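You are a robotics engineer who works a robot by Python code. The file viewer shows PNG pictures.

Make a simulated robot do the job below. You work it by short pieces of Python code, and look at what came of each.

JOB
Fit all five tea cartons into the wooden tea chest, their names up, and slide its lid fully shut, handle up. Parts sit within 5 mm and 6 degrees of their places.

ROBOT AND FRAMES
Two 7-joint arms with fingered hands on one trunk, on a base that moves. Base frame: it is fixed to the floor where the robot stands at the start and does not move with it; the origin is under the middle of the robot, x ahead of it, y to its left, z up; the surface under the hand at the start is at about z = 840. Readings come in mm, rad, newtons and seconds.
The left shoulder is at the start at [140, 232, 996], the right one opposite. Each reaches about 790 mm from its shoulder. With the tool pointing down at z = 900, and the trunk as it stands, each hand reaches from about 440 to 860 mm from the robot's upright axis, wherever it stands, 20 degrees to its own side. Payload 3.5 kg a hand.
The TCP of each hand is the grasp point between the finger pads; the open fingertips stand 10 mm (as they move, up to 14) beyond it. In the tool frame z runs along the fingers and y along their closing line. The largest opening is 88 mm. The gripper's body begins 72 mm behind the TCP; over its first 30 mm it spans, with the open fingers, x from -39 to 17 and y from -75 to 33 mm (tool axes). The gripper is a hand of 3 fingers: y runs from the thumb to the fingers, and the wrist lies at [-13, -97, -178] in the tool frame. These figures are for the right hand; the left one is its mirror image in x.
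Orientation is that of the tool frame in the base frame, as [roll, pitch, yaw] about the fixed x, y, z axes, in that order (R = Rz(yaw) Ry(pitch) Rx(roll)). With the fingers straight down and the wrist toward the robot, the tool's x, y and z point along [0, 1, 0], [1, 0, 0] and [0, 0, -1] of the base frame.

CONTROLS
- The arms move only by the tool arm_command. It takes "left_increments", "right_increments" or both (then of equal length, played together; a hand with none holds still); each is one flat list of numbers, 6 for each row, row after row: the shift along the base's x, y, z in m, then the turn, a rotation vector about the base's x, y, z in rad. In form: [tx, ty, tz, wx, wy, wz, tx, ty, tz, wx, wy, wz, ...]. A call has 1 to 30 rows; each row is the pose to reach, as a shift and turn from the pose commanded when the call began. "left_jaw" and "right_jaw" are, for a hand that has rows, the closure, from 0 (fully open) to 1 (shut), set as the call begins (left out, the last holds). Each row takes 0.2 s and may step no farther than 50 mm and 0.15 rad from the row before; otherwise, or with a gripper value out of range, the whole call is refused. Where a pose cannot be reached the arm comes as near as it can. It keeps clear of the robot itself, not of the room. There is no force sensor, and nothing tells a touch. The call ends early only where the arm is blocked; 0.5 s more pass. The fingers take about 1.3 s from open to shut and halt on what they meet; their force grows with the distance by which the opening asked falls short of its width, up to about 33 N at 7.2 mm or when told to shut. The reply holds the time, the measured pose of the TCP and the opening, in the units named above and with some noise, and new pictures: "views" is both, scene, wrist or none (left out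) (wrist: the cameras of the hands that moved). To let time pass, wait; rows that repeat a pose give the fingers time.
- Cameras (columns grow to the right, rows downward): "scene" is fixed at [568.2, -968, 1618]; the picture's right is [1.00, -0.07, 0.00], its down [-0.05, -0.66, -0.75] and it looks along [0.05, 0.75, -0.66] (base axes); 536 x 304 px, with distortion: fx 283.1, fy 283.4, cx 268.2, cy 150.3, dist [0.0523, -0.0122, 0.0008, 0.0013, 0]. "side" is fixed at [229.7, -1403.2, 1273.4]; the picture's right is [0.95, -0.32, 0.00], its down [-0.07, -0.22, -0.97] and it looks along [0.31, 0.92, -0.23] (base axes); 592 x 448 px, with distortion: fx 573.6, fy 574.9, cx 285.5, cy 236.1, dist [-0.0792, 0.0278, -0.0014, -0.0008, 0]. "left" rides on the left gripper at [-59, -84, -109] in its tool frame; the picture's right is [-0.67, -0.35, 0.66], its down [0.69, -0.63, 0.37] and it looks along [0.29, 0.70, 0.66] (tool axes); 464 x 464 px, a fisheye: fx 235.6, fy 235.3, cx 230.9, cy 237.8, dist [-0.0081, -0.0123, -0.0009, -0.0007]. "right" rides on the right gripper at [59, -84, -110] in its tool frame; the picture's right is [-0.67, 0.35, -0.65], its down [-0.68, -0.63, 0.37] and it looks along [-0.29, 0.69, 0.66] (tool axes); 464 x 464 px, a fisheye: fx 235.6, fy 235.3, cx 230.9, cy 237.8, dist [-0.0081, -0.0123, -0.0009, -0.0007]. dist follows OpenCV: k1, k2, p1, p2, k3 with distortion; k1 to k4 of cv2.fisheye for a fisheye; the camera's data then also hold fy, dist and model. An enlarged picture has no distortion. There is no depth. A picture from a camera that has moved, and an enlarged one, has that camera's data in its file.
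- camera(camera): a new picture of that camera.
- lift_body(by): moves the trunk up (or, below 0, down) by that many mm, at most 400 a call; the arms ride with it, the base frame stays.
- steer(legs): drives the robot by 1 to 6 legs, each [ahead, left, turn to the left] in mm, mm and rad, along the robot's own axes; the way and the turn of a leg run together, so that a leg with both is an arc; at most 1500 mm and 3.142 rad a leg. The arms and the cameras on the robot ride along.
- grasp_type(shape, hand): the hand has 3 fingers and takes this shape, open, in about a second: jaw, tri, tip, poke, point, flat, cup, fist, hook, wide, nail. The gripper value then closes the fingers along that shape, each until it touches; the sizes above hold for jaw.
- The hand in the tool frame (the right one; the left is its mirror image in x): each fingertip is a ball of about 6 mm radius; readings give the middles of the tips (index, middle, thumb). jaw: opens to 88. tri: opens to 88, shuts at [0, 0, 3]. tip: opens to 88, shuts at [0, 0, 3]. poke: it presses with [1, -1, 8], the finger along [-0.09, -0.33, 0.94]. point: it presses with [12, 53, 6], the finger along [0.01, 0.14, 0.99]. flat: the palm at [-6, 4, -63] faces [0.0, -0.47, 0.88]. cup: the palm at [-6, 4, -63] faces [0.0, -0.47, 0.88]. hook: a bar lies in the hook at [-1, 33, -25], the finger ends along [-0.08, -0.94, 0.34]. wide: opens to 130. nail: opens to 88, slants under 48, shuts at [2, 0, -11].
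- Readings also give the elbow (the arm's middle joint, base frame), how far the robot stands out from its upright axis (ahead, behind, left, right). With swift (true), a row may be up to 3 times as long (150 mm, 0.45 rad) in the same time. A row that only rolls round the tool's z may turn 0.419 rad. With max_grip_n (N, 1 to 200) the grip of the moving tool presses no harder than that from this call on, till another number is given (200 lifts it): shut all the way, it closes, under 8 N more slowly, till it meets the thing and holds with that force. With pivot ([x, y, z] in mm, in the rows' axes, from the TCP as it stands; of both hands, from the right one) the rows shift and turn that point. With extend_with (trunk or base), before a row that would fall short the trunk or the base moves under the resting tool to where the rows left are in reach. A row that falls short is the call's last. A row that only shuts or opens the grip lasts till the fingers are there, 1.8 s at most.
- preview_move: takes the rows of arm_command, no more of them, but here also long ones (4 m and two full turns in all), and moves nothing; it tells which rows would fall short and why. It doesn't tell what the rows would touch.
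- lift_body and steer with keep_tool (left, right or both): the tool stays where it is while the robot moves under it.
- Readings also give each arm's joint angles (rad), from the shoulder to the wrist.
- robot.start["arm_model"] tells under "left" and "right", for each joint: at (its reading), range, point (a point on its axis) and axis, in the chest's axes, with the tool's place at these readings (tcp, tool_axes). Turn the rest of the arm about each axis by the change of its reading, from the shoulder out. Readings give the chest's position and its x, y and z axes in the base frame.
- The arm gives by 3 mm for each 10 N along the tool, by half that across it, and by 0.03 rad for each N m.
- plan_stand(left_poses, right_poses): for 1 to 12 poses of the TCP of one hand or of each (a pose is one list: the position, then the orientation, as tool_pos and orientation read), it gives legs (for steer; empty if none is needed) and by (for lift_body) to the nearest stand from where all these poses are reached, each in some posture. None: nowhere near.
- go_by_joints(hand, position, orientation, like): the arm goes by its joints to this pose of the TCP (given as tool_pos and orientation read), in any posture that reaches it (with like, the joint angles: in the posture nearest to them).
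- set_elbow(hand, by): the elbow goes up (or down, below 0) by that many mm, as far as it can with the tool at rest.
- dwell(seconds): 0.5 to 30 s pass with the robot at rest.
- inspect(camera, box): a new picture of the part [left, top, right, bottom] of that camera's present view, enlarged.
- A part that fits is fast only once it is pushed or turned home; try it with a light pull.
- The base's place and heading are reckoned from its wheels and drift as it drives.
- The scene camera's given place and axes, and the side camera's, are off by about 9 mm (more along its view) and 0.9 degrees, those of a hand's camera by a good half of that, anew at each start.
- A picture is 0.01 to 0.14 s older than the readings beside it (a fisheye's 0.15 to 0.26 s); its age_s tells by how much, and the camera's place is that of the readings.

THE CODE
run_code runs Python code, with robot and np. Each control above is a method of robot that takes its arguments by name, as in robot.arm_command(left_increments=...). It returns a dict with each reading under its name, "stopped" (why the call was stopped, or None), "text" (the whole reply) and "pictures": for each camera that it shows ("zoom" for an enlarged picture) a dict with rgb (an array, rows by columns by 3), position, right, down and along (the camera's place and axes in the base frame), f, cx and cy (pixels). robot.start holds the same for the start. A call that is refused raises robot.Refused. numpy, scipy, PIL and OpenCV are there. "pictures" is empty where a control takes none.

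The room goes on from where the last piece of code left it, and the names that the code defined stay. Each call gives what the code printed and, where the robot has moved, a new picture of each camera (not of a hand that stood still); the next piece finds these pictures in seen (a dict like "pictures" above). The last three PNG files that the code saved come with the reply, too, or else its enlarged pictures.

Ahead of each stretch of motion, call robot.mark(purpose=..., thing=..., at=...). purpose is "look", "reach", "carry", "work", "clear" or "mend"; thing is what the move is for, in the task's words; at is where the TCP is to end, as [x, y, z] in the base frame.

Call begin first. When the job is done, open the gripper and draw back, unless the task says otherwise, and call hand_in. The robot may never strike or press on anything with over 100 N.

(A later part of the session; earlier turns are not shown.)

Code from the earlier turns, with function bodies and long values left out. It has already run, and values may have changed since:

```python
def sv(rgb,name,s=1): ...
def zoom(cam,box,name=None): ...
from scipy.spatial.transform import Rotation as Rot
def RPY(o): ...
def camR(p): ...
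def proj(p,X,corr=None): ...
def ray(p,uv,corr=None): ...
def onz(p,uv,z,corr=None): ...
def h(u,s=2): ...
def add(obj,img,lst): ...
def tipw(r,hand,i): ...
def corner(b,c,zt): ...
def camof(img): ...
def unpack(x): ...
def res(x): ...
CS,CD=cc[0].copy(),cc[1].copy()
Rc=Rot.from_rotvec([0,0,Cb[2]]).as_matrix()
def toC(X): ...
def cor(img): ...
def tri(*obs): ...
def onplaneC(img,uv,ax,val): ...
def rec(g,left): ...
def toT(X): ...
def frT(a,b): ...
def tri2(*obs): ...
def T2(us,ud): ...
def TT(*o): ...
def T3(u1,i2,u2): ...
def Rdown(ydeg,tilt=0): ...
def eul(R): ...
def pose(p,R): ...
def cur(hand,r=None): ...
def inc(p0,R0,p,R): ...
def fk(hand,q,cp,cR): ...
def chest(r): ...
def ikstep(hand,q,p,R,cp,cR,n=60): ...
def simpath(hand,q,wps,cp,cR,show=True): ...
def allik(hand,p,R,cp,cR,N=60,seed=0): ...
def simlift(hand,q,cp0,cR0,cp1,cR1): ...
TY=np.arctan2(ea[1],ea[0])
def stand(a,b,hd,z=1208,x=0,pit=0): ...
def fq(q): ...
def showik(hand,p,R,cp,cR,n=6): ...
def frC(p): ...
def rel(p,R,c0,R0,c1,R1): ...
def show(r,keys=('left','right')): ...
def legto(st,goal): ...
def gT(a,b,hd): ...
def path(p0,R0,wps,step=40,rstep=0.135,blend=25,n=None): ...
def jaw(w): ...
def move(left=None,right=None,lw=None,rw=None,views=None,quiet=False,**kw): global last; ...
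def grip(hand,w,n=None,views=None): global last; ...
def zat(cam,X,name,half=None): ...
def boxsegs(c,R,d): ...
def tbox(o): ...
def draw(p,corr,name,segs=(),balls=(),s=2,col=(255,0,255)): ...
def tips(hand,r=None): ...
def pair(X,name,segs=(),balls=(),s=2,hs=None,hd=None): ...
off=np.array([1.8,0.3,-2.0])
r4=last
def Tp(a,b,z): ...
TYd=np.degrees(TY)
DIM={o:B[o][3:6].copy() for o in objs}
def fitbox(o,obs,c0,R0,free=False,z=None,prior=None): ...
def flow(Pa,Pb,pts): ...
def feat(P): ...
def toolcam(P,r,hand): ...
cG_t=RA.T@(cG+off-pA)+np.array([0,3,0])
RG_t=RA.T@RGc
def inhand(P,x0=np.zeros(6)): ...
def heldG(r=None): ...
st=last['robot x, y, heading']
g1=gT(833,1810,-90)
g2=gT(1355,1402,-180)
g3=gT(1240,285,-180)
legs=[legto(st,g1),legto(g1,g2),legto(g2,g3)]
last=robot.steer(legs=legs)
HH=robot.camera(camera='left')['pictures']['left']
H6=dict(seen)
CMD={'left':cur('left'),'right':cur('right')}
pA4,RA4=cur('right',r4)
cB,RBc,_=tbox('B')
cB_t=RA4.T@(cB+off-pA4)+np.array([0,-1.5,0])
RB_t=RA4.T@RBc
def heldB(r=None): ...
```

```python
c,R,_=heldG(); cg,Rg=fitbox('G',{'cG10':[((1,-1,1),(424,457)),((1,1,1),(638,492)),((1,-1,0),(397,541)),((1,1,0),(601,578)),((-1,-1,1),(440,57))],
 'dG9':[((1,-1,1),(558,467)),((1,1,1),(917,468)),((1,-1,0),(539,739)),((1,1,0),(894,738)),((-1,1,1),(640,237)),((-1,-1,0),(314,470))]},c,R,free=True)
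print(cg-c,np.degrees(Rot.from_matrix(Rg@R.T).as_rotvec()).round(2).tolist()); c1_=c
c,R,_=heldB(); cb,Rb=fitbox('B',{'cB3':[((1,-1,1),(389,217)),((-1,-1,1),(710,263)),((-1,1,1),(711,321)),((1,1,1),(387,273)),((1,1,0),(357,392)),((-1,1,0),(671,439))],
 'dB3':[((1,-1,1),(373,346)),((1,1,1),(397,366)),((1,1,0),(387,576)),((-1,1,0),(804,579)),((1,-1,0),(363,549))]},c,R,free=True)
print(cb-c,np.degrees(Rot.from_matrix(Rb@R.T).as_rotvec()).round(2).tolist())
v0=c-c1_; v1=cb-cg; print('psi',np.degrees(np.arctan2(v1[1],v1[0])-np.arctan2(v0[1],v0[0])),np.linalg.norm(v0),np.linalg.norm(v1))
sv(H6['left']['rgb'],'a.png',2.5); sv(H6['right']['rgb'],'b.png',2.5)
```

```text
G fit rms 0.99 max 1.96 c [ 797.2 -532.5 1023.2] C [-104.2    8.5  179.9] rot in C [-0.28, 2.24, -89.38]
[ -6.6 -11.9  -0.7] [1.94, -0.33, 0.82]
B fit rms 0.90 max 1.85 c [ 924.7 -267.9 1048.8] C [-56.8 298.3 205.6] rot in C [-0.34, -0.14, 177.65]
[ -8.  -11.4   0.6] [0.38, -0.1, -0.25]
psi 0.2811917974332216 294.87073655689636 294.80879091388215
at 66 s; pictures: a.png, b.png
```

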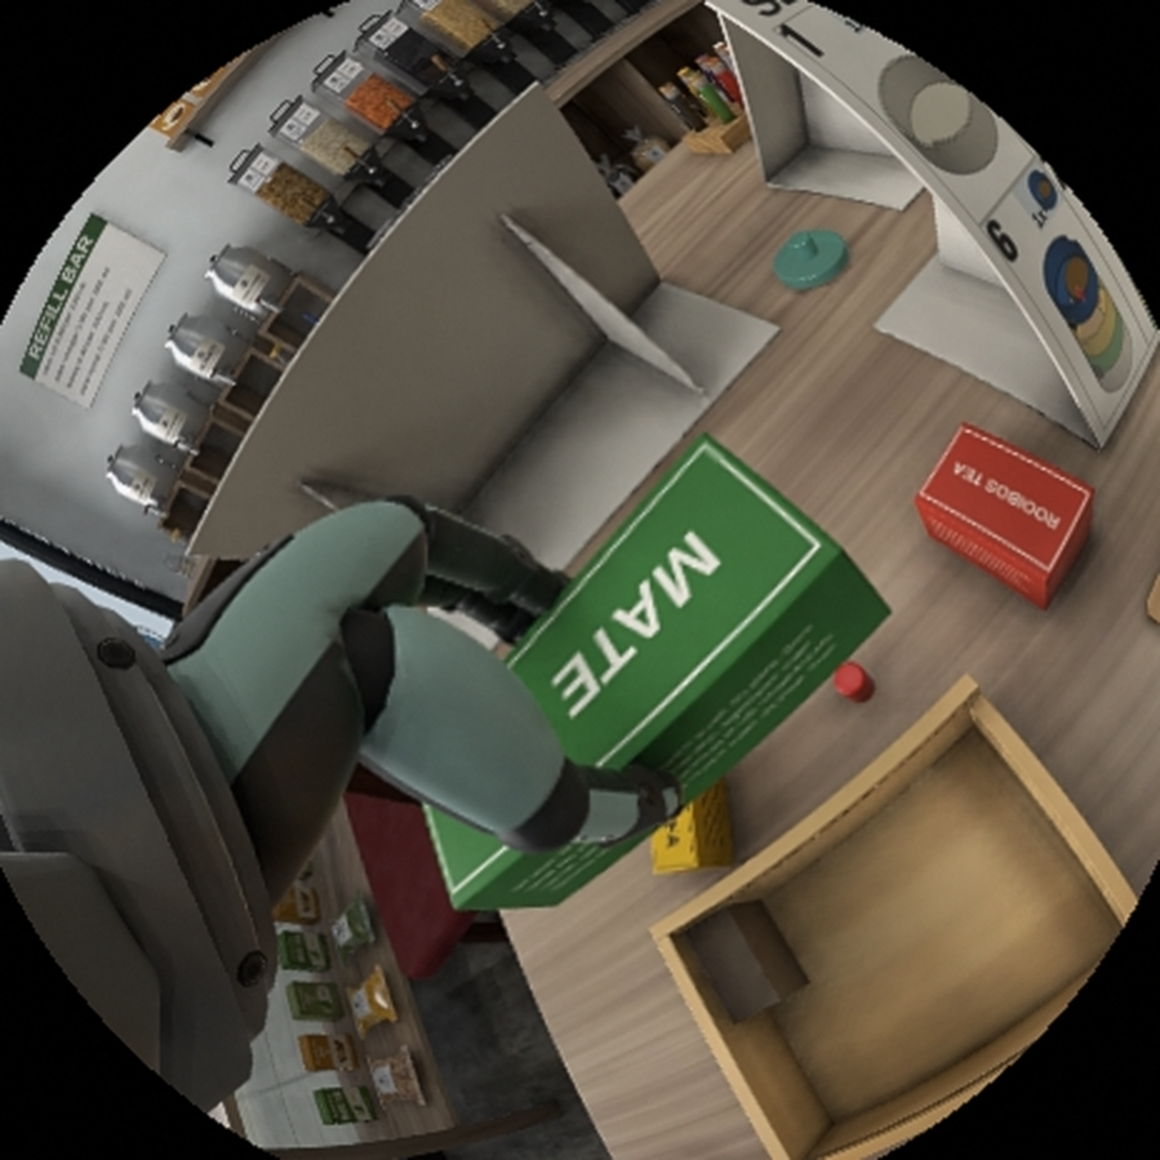

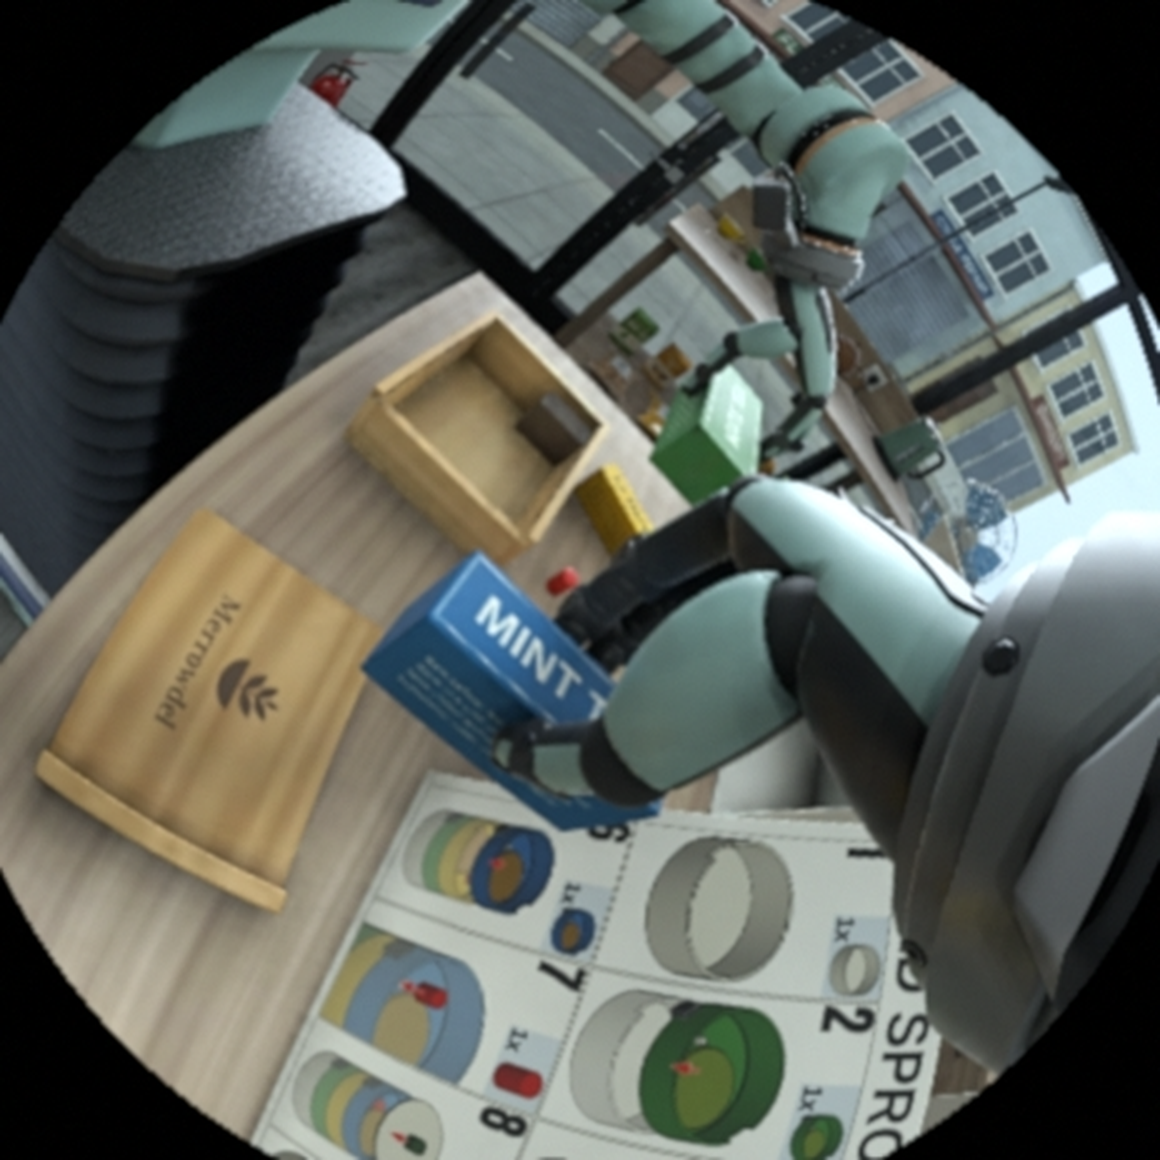

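```python
off=np.array([9.1,11.9,-2.0])
GR={}
def setgrip(hand,c,R,base=None):
    p,Rt=base or cur(hand); GR[hand]=(Rt.T@(c+off-p),Rt.T@R)
def tcpfor(hand,cC,yaw,Rx=None):
    R=Rc@Rot.from_euler('z',yaw,degrees=True).as_matrix()
    if Rx is not None: R=Rc@Rx@Rot.from_euler('z',yaw,degrees=True).as_matrix()
    Rt=R@GR[hand][1].T; return frC(cC)+off-Rt@GR[hand][0],Rt
def held(hand,o):
    p,R=cur(hand); return p+R@GR[hand][0]-off,R@GR[hand][1],DIM[o]
setgrip('left',cg,Rg); setgrip('right',cb,Rb)
def chestsegs():
    s=[]
    for z in (61,):
        P=[(-70,-84,z),(70,-84,z),(70,91.5,z),(77.7,91.5,z),(77.7,-91.5,z),(-77.7,-91.5,z),(-77.7,91.5,z),(-70,91.5,z),(-70,-84,z)]
        s+=[(frC(a),frC(b)) for a,b in zip(P[:-1],P[1:])]
    s+=[(frC((-70,84,50)),frC((70,84,50))),(frC((-70,84,5.8)),frC((70,84,5.8)))]
    return s
t1=tcpfor('left',[18,-11,125],-90); t2=tcpfor('left',[18,-11,88],-90)
robot.mark(purpose='carry',thing='mate tea carton into the tea chest',at=[float(v) for v in tcpfor('left',[18,-14,26.3],-90)[0]])
move(left=[t1+(28,),t2+(18,)])
pair(held('left','G')[0],'G11',[],hs=58,hd=58)
```

```text
t 68.7 stopped None base [1277.2, -598.0, 2.853] chest [1276.5, -598.9, 1206.9] [-0.956, 0.282, -0.083] out [487.0, 244.0, 425.0, 571.0] [-282.0, 172.0]
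  left [919.4, -574.5, 938.6] [-3.137, -0.035, -1.871] w 48.2 q [1.32, 0.76, -1.51, 2.41, 1.34, -2.12, 2.64] elbowT [ 866.1  -45.7 1163.3]
  rows 8 left err [-2.1 -0.   0. ] [ 0.1 -0.   0.1]
["left joints allow a turn about the tool's z of: [5.934, -0.175]"]
at 69 s; pictures: scene, left, side, cG11.png, dG11.png
```

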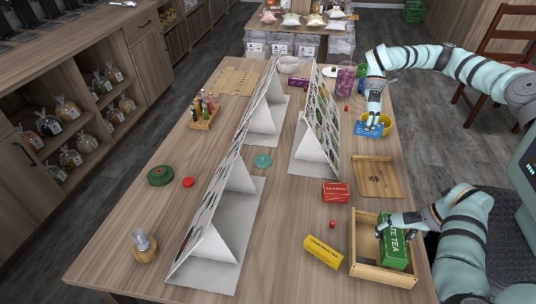

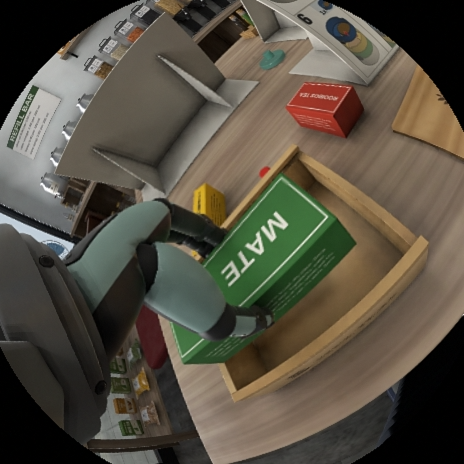

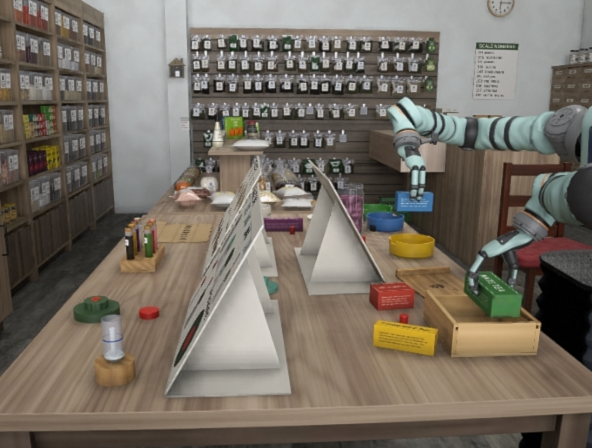

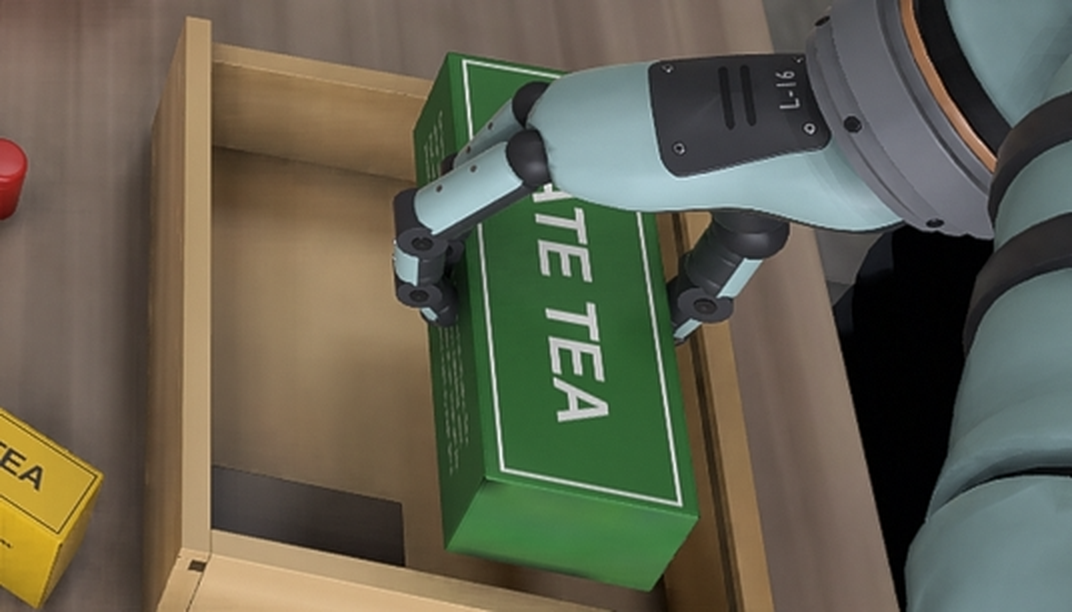

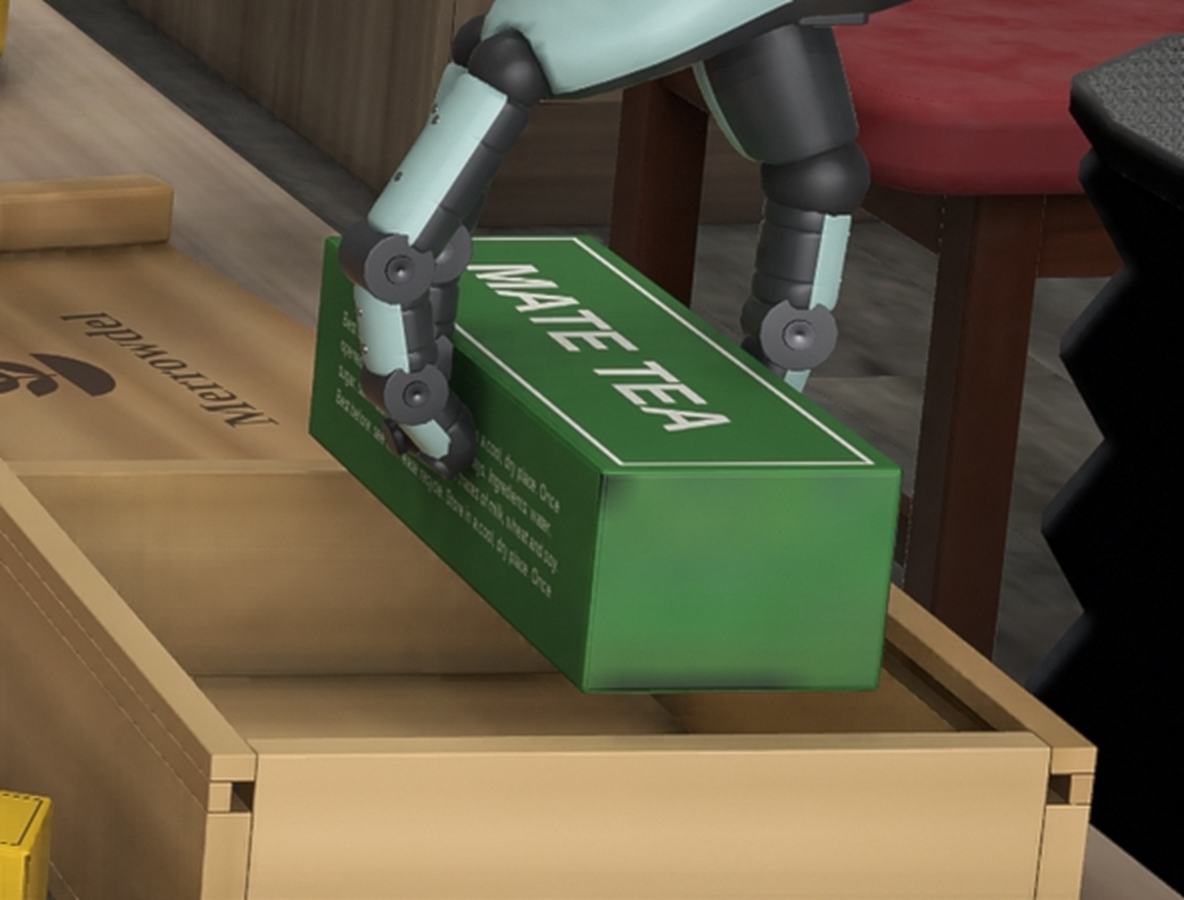

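```python
c,R,_=held('left','G'); cg,Rg=fitbox('G',{'cG11':[((1,-1,1),(484,475)),((1,1,1),(698,517)),((1,-1,0),(446,551)),((1,1,0),(652,591)),((-1,-1,1),(447,52)),((-1,-1,0),(414,130))],
 'dG11':[((1,-1,1),(602,470)),((1,1,1),(901,466)),((1,-1,0),(585,693)),((1,1,0),(878,690)),((-1,1,1),(588,235)),((-1,-1,1),(327,237)),((-1,-1,0),(309,433))]},c,R,free=True)
print('pred',toC(c))
setgrip('left',cg,Rg,CMD['left'])
t1=tcpfor('left',[18,-11.5,45],-90); t2=tcpfor('left',[18,-13.8,26.5],-90)
def pivot(t,ptool,deg):
    p,R=t; X=p+R@np.array(ptool,float); R2=R@Rot.from_rotvec([np.radians(deg),0,0]).as_matrix(); return X-R2@np.array(ptool,float),R2
def tC(t,pt): return toC(t[0]+t[1]@np.array(pt,float)-off)
t3=pivot(t2,[2,36,4],30); print('thumb',tC(t3,[0,-32,2]),'finger',tC(t3,[2,36,4]),'wrist',tC(t3,[13,-97,-178]))
t4=(t3[0]+Rc@np.array([30,0,0]),t3[1])
print(robot.preview_move(left_increments=[float(v) for t in (t1,t2,t3,t4) for v in inc(*CMD['left'],*t)])['text'])
```

```text
G fit rms 0.56 max 1.50 c [ 907.6 -585.5  931.2] C [ 16.8 -11.1  87.9] rot in C [0.16, 0.06, -89.52]
pred [ 16.  -11.6  88. ]
thumb [ 44.7 -12.6  67.6] finger [-13.2 -14.6  31.9] wrist [ 10.5 -17.7 256.3]
every row is in reach
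left fingertips at the last pose, as now bent (base frame): [[920.0, -572.0, 873.0], [916.0, -586.0, 875.0], [967.0, -592.0, 905.0]]
at 69 s; pictures: scene, side
```

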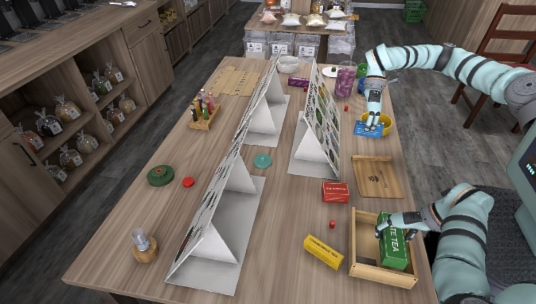

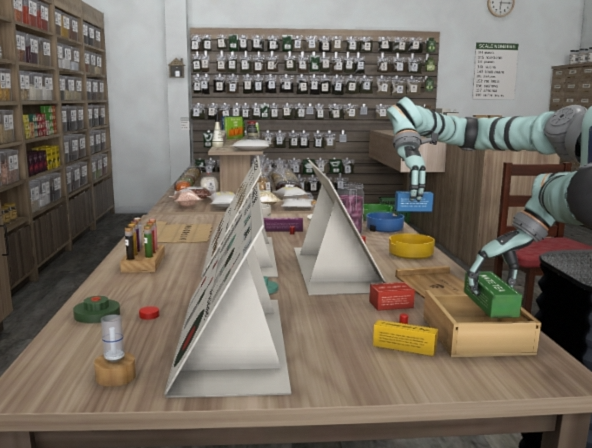

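```python
move(left=[t1+(15,),t2+(8,)])
t2b=(t2[0]+Rc@np.array([-3.5,0,0]),t2[1])
move(left=[t2b+(1.5,)],lw=60); print(last['left_fingertips'])
pair(frC([18,-14,40]),'G12',boxsegs(frC([18,-13.8,26.3]),Rc@Rot.from_euler('z',-90,degrees=True).as_matrix(),DIM['G'])+chestsegs(),[t-off for t in tips('left')],hs=58,hd=65)
```

```text
t 70.5 stopped None base [1277.2, -598.0, 2.853] chest [1276.6, -598.9, 1206.9] [-0.956, 0.282, -0.083] out [487.0, 244.0, 429.0, 571.0] [-282.0, 172.0]
  left [921.8, -578.7, 877.9] [-3.136, -0.036, -1.881] w 48.2 q [1.18, 0.72, -1.59, 2.32, 1.09, -2.02, 2.56] elbowT [ 885.8  -49.6 1118.6]
  rows 7 left err [-0.2 -1.2  0.8] [ 0.1 -0.2  0. ]
["left joints allow a turn about the tool's z of: [3.665, -0.175]"]
t 72.2 stopped None base [1277.2, -598.0, 2.853] chest [1276.7, -599.0, 1206.9] [-0.956, 0.282, -0.083] out [486.0, 244.0, 430.0, 571.0] [-282.0, 172.0]
  left [919.0, -577.8, 877.1] [-3.136, -0.036, -1.881] w 66.0 q [1.18, 0.73, -1.59, 2.31, 1.08, -2.01, 2.54] elbowT [ 885.8  -49.6 1118.6]
  rows 4 left err [ 0.4 -1.3 -0. ] [ 0.1 -0.2  0. ]
["left joints allow a turn about the tool's z of: [3.665, -0.349]"]
[[-5.2, 41.3, 3.6], [10.6, 35.9, 4.3], [0.6, -36.7, 2.9]]
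at 72 s; pictures: scene, left, side, cG12.png, dG12.png
```

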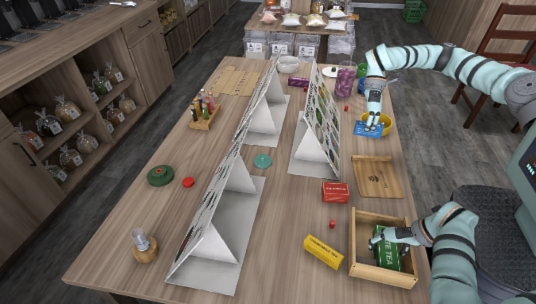

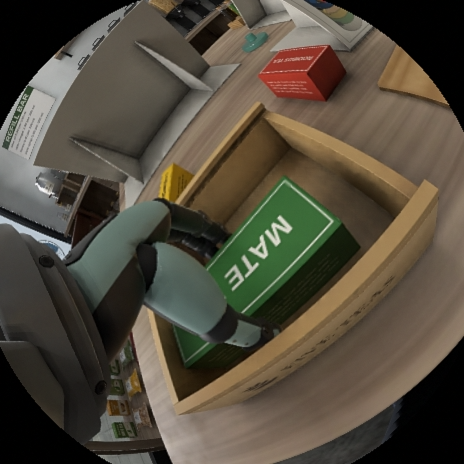

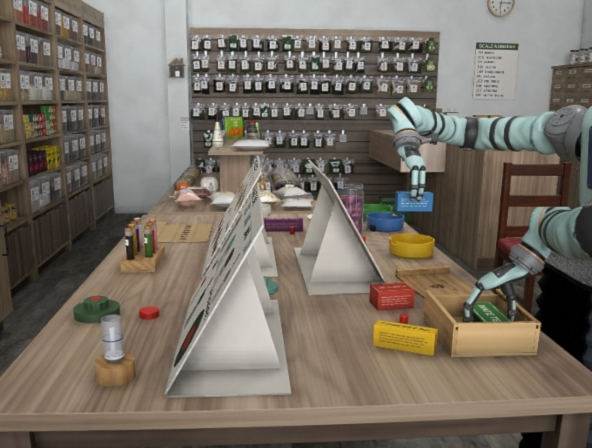

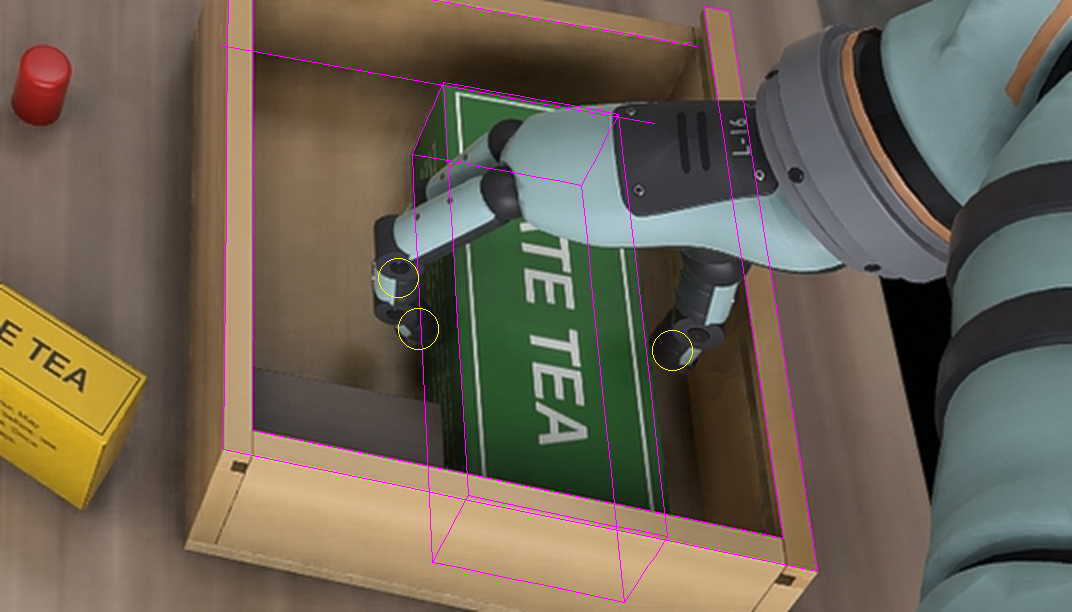

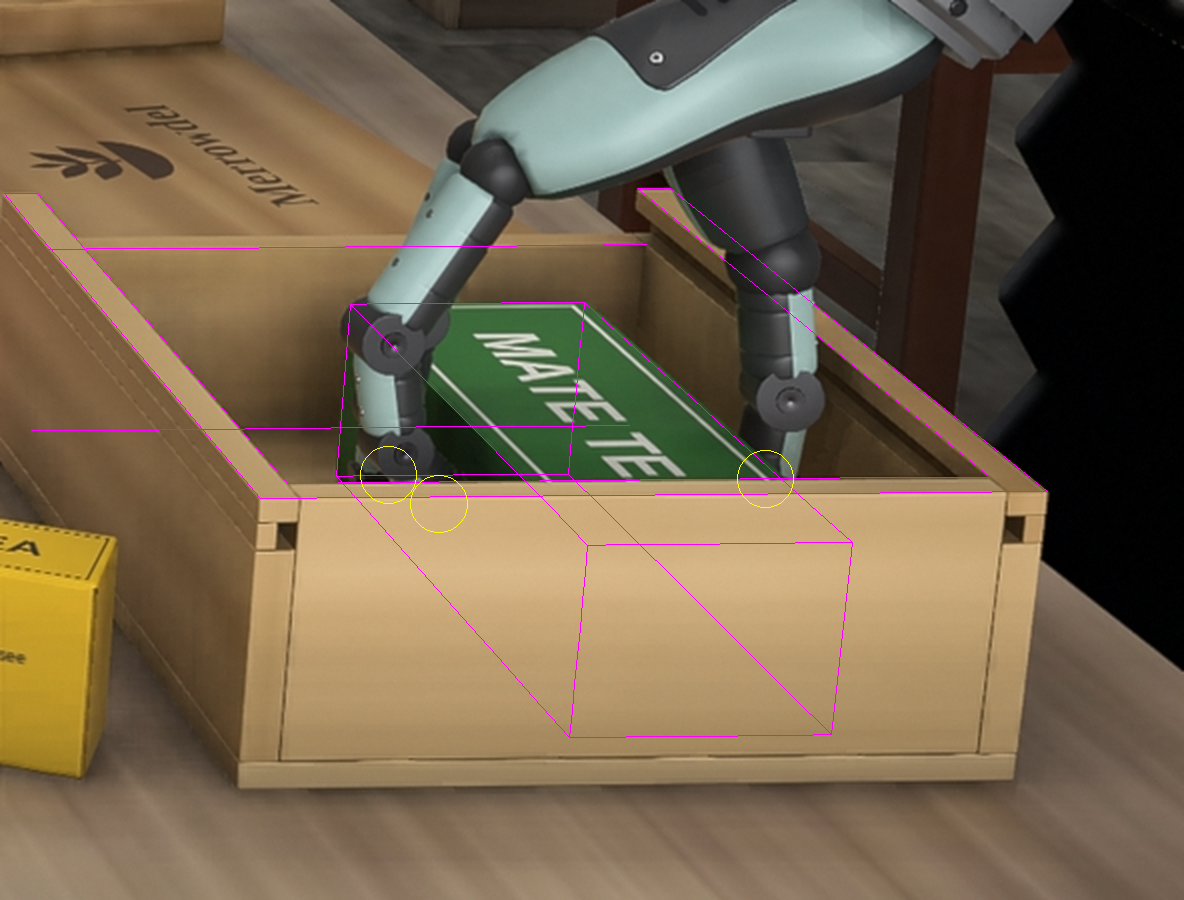

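```python
ft=np.array(last['left_fingertips'][1]); print(toC(tipw(last,'left',1)-off))
e=cur('left')[0]-CMD['left'][0]
def attip(R,ptool,pC): return frC(pC)+off-e-R@np.array(ptool,float),R
R3=pivot(t2b,ft,28)[1]; R25=pivot(t2b,ft,14)[1]
u0=toC(tipw(last,'left',1)-off)[0]
w0=attip(R25,ft,[u0-1,-19,36]); w1=attip(R3,ft,[u0-1,-15,38]); w2=attip(R3,ft,[11.3,-15.8,38])
print('thumb',tC(w0,last['left_fingertips'][2]),tC(w1,last['left_fingertips'][2]),'index',tC(w1,last['left_fingertips'][0]))
robot.mark(purpose='work',thing='slide the mate tea carton against the chest wall',at=[float(v) for v in w2[0]])
move(left=[w0,w1,w2+(6,)]); print(last['left_fingertips'])
def inC(o,u,v,yaw,z=26.3): return boxsegs(frC([u,v,z]),Rc@Rot.from_euler('z',yaw,degrees=True).as_matrix(),DIM[o])
def topC(o,u,v,yaw,z=26.3): return [s for s in inC(o,u,v,yaw,z) if min(toC(s[0])[2],toC(s[1])[2])>z]
pair(frC([18,-4,40]),'G13',topC('G',43.3,-14.6,-90)+chestsegs(),[t-off for t in tips('left')],hs=62,hd=65)
```

```text
[-16.  -24.4  31.7]
thumb [52.6 -8.8 54.7] [45.9 -4.  73.1] index [-22.5   2.   35.5]
t 74.5 stopped None base [1277.2, -597.9, 2.853] chest [1276.4, -598.9, 1206.9] [-0.956, 0.282, -0.083] out [486.0, 244.0, 421.0, 571.0] [-282.0, 172.0]
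  left [939.8, -574.2, 899.7] [-2.65, -0.037, -1.878] w 62.2 q [1.31, 0.76, -1.45, 2.15, 1.66, -1.76, 2.22] elbowT [ 869.6  -46.9 1159.3]
  rows 10 left err [-1.7 -0.7  0.1] [ 0.1 -0.1  0.2]
["left joints allow a turn about the tool's z of: [2.443, -1.396]"]
[[-5.3, 35.7, 4.4], [10.6, 35.9, 4.3], [0.6, -36.7, 2.9]]
at 75 s; pictures: scene, left, side, cG13.png, dG13.png
```

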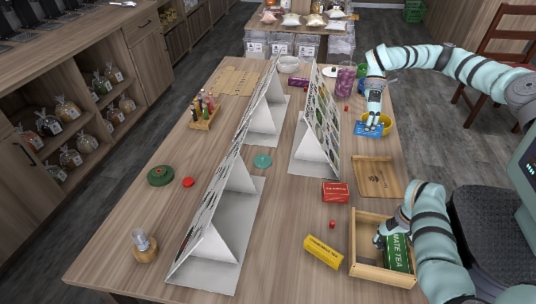

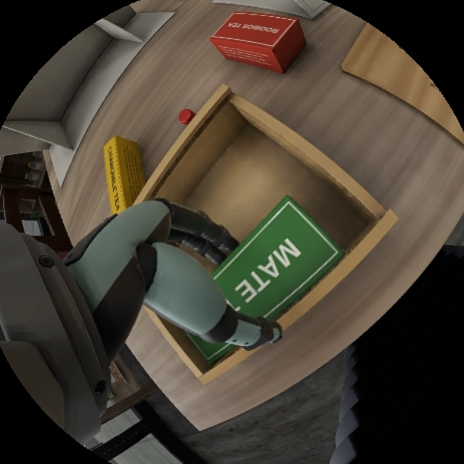

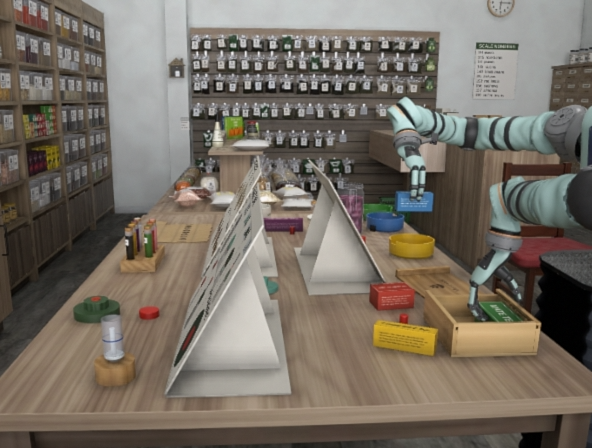

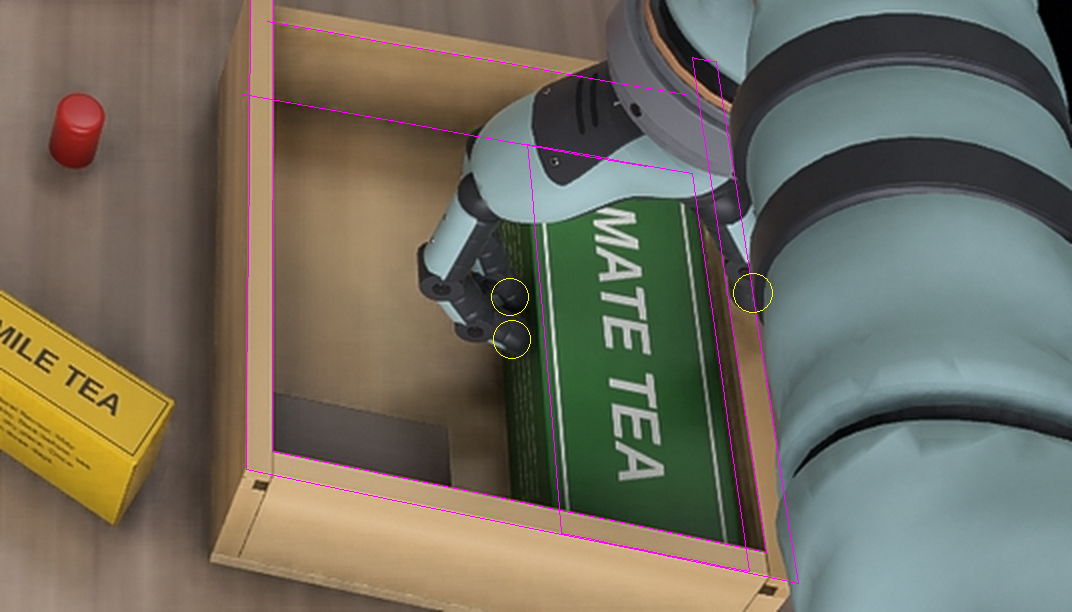

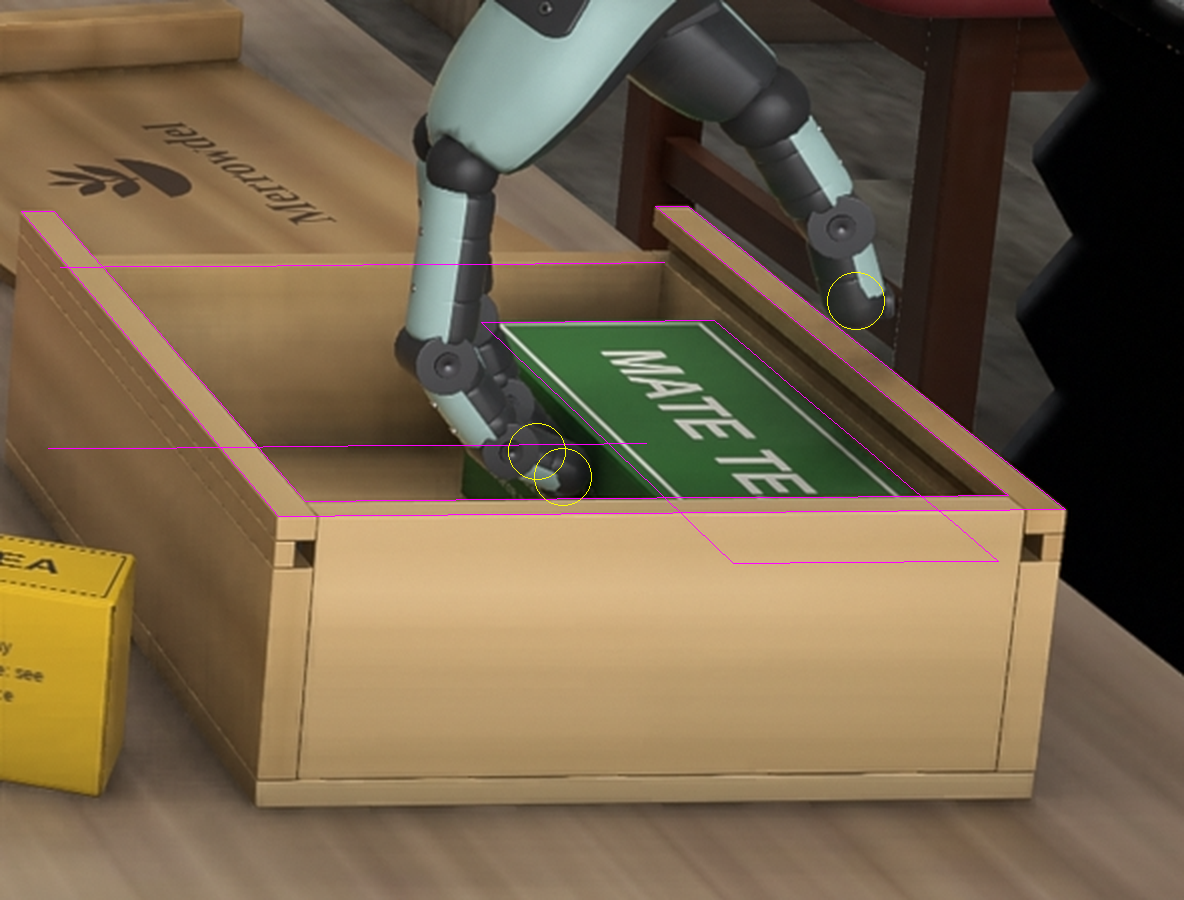

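```python
def To(a,b,z): return Tp(a,b,z)+off
pl,Rl=CMD['left']
Lw=[(pl+Rc@np.array([-4,0,12]),Rl,12),(pl+Rc@np.array([-4,-8,60]),Rl@Rot.from_rotvec([-0.15,0,0]).as_matrix(),30),(To(930,10,1020),Rdown(TYd+130))]
t1=tcpfor('right',[-27.5,50,125],180); t2=tcpfor('right',[-27.5,42.5,88],180)
Rw=[(CMD['right'][0]+Rc@np.array([5,-60,-5]),CMD['right'][1],15),t1+(35,),t2+(18,)]
cp,cR=chest(last); simpath('left',last['left_joint angles'],[w[:2] for w in Lw],cp,cR); simpath('right',last['right_joint angles'],[w[:2] for w in Rw],cp,cR)
robot.mark(purpose='carry',thing='mint tea carton into the tea chest',at=[float(v) for v in tcpfor('right',[-27.5,42.5,26.3],180)[0]])
move(left=Lw,right=Rw)
pair(frC([-10,20,70]),'B4',[],hs=58,hd=60)
```

```text
left q [1.33, 0.76, -1.43, 2.13, 1.69, -1.76, 2.2] err 0.000 elbow T [ 870.   -41.8 1166.6] wrist T [ 875.4  240.7 1114.5]
left q [1.44, 0.83, -1.42, 2.3, 1.69, -1.84, 2.35] err 0.000 elbow T [ 869.1  -50.3 1206.1] wrist T [ 905.3  230.9 1160. ]
left q [-1.13, 1.64, 0.97, 2.49, 1.9, -0.76, -0.03] err 0.022 elbow T [1204.6 -226.3 1274.8] wrist T [ 981.9  -63.2 1195.3]
right q [1.01, 1.19, -0.72, 1.95, 2.31, -1.48, -0.21] err 0.000 elbow T [ 987.1  788.8 1176. ] wrist T [ 788.8  588.7 1232.4]
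right q [1.12, 0.66, -0.99, 1.89, 1.79, -1.33, 0.11] err 0.000 elbow T [ 904.   665.5 1111. ] wrist T [ 802.7  400.5 1156.3]
right q [1.06, 0.61, -1.02, 1.84, 1.71, -1.29, 0.06] err 0.000 elbow T [ 910.8  657.2 1087.3] wrist T [ 802.5  393.  1119.3]
t 77.2 stopped None base [1277.3, -598.0, 2.853] chest [1275.9, -598.7, 1206.5] [-0.956, 0.282, -0.083] out [470.0, 244.0, 504.0, 505.0] [-282.0, 172.0]
  left [935.2, -634.9, 973.9] [-2.882, 0.0, -2.084] w 60.2 q [0.96, 0.96, -0.94, 2.52, 1.68, -2.11, 2.07] elbowT [ 932.8 -123.6 1116.8]
  right [911.0, -395.3, 1024.6] [3.137, 0.001, -0.304] w 19.7 q [1.07, 0.99, -0.83, 2.01, 2.07, -1.39, -0.04] elbowT [ 945.3  745.7 1148. ]
  rows 13 left err [ -6.1 167.9 -44.1] [-11.1 -10.3  35. ]
  rows 13 right err [ 20.2 113.9  82.8] [ 0.   0.1 -1.3]
['left hand out of reach, approached as far as the arm can: row 7 (row 7: joint 4 at its end (1 is at the shoulder); short by 25.0 mm and 0.087 rad)', "left joints allow a turn about the tool's z of: [2.443, -0.524]", "right joints allow a turn about the tool's z of: [1.92, -1.222]"]
at 77 s; pictures: scene, right, left, side, cB4.png, dB4.png
```

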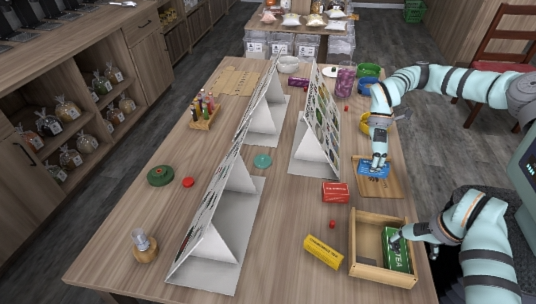

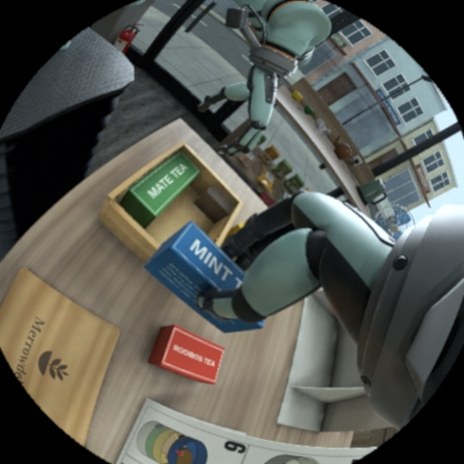

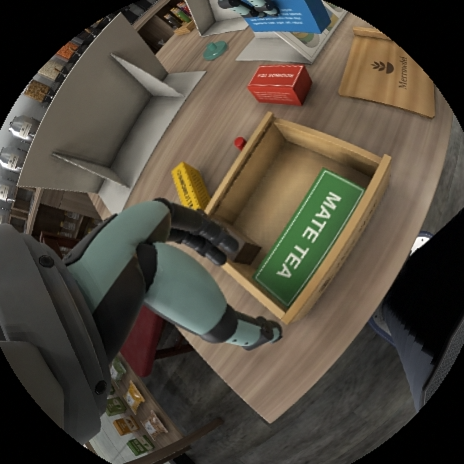

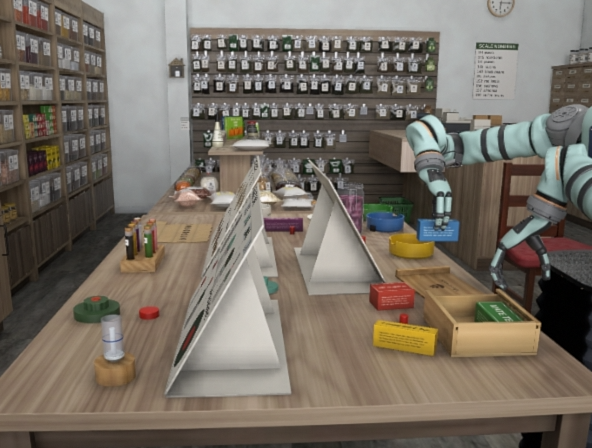

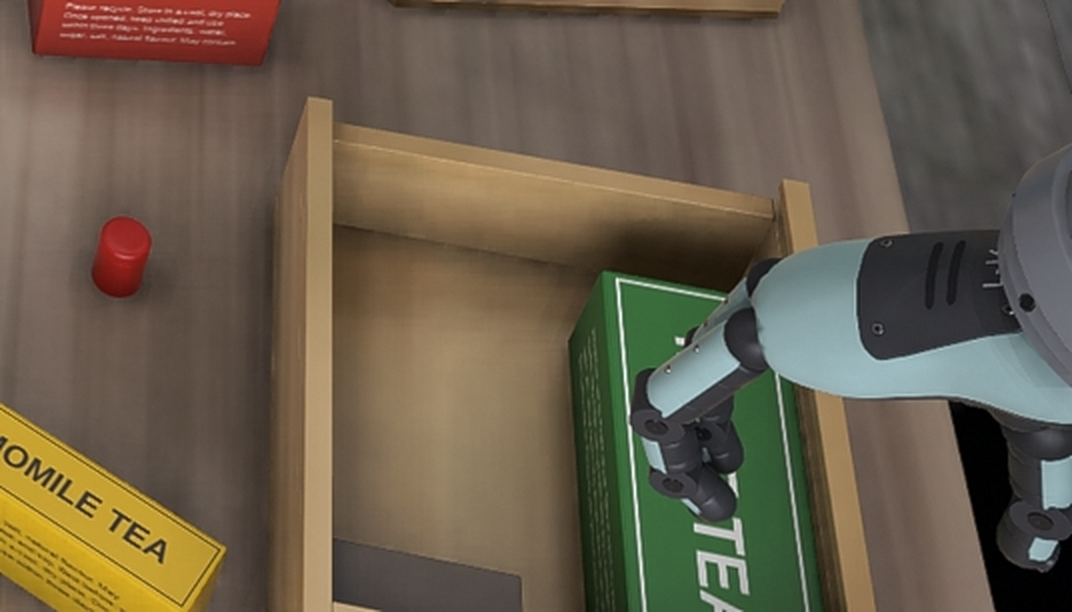

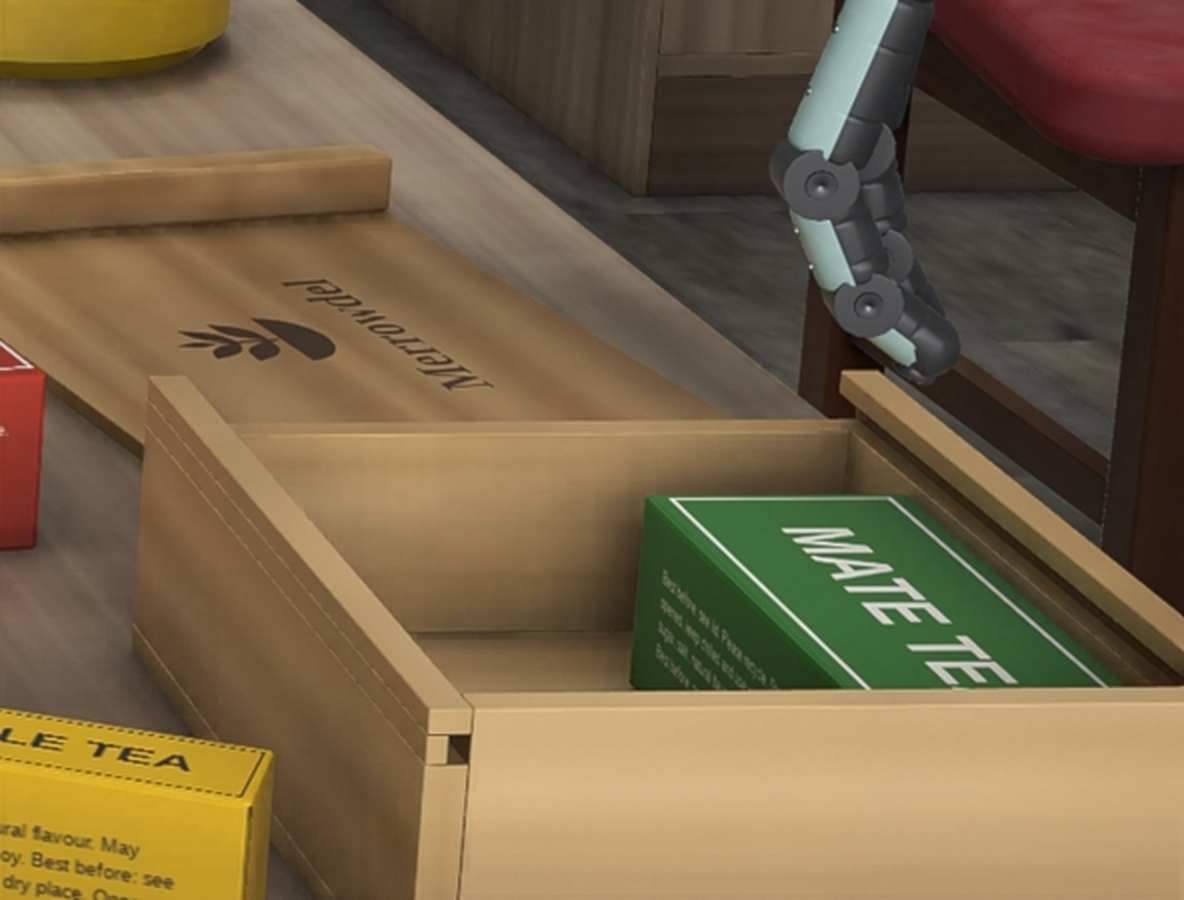

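```python
H7=dict(seen); r7=last
CMD={'left':cur('left'),'right':cur('right')}
def move(left=None,right=None,lw=None,rw=None,views=None,quiet=False,**kw):
    global last
    W={'left':left,'right':right}; hs=[k for k in W if W[k]]
    ps={k:path(*CMD[k],W[k]) for k in hs}; N=max(len(v) for v in ps.values()); assert N<=30,N
    ps={k:path(*CMD[k],W[k],n=N) for k in hs}
    a={k+'_increments':[float(v) for p,R in ps[k] for v in inc(*CMD[k],p,R)] for k in hs}
    pv=robot.preview_move(**a)['text']
    if 'every row is in reach' not in pv or 'short' in pv: raise RuntimeError('preview: '+pv)
    if lw is not None: a['left_jaw']=jaw(lw)
    if rw is not None: a['right_jaw']=jaw(rw)
    if views: a['views']=views
    last=robot.arm_command(**a,**kw)
    for k in hs: CMD[k]=ps[k][-1]
    if last['stopped'] or 'out of reach' in last['text']:
        for k in hs: CMD[k]=cur(k)
        raise RuntimeError('ended early: '+last['text'])
    for k in hs:
        p,R=cur(k); print(k,'t',last['clock'],'rows',N,'C',toC(p-off),'err',p-CMD[k][0],np.degrees(Rot.from_matrix(R@CMD[k][1].T).as_rotvec()).round(2).tolist(),'w',last[k+'_grip_width'],'q',fq(last[k+'_joint angles']),'elbowT',toT(last[k+'_elbow']))
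    return last
Lw=[(To(850,60,975),Rdown(TYd+150,5)),(To(870,-70,985),Rdown(TYd+120))]
Rw=[t1+(30,),t2+(18,)]
cp,cR=chest(last); simpath('left',last['left_joint angles'],[w[:2] for w in Lw],cp,cR)
move(left=Lw,right=Rw)
pair(frC([-10,20,70]),'B5',[],hs=58,hd=60)
```

```text
left q [0.24, 0.3, 0.19, 2.47, 1.92, -2.84, 1.17] err 0.000 elbow T [1081.7  -19.   925. ] wrist T [ 919.6   22.2 1158.6]
left q [0.15, 0.55, 0.63, 2.15, 2.59, -2.84, 0.53] err 0.000 elbow T [1110.9 -100.7  957.4] wrist T [ 913.2 -146.5 1160.8]
Traceback (most recent call last):
  File "code47", line 26, in <module>
    move(left=Lw,right=Rw)
    ~~~~^^^^^^^^^^^^^^^^^^
  File "code47", line 11, in move
    if 'every row is in reach' not in pv or 'short' in pv: raise RuntimeError('preview: '+pv)
                                                           ^^^^^^^^^^^^^^^^^^^^^^^^^^^^^^^^^^
RuntimeError: preview: left hand would fall short: row 2 (row 2: joint 4, 6 at its end (1 is at the shoulder); short by 19.0 mm and 0.052 rad; another posture of the arm reaches the last pose; with extend_with the robot looks for a place from which the rows are in reach)
left fingertips at the last pose, as now bent (base frame): [[860.0, -830.0, 981.0], [845.0, -834.0, 980.0], [874.0, -901.0, 981.0]]
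right fingertips at the last pose, as now bent (base frame): [[890.0, -522.0, 938.0], [877.0, -519.0, 938.0], [895.0, -489.0, 938.0]]
at 77 s; pictures: scene, side
```

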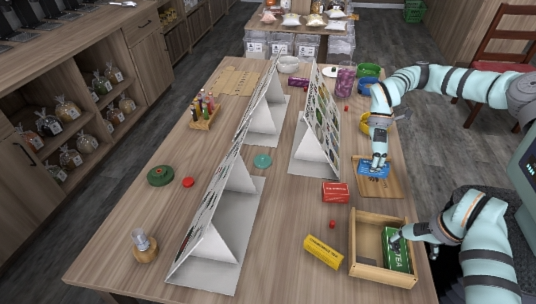

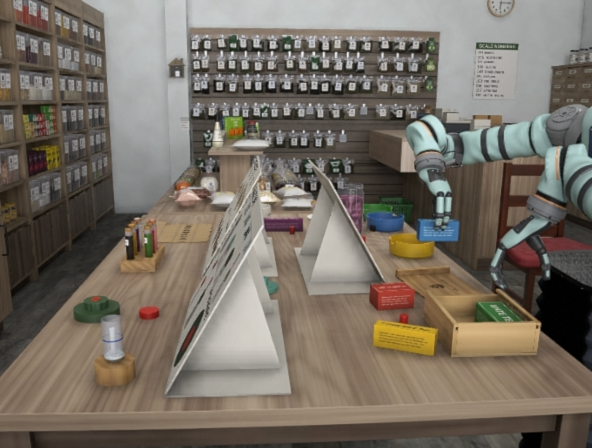

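```python
Lw=[(To(810,110,970),Rdown(TYd+125,5)),(To(860,-40,975),Rdown(TYd+92))]
simpath('left',last['left_joint angles'],[w[:2] for w in Lw],cp,cR)
Rw=[t1+(22,),t2+(14,)]
move(left=Lw,right=Rw)
pair(frC([-10,20,70]),'B5',[],hs=58,hd=60)
```

```text
left q [0.39, 0.31, 0.06, 2.23, 1.91, -2.64, 0.74] err 0.000 elbow T [1034.   -11.8  940.2] wrist T [ 851.9   50.1 1153.6]
left q [0.2, 0.71, 0.38, 2.01, 2.68, -2.71, 0.14] err 0.000 elbow T [1091.8 -131.1  986.3] wrist T [ 856.5 -123.5 1150.8]
left t 79.9 rows 11 C [  38.5 -276.7  135.3] err [ 1.4 -1.   3.6] [0.36, 0.15, 0.4] w 60.2 q [0.02, 1.3, 0.09, 2.03, 2.41, -1.67, -0.58] elbowT [1131.6 -223.1 1122.2]
right t 79.9 rows 11 C [-27.5  42.8  99.8] err [-1.3 -0.2 -0.7] [0.24, -0.16, -0.18] w 19.7 q [1.07, 0.63, -1.02, 1.86, 1.71, -1.28, 0.08] elbowT [ 907.9  660.4 1090.4]
at 80 s; pictures: scene, right, left, side, cB5.png, dB5.png
```

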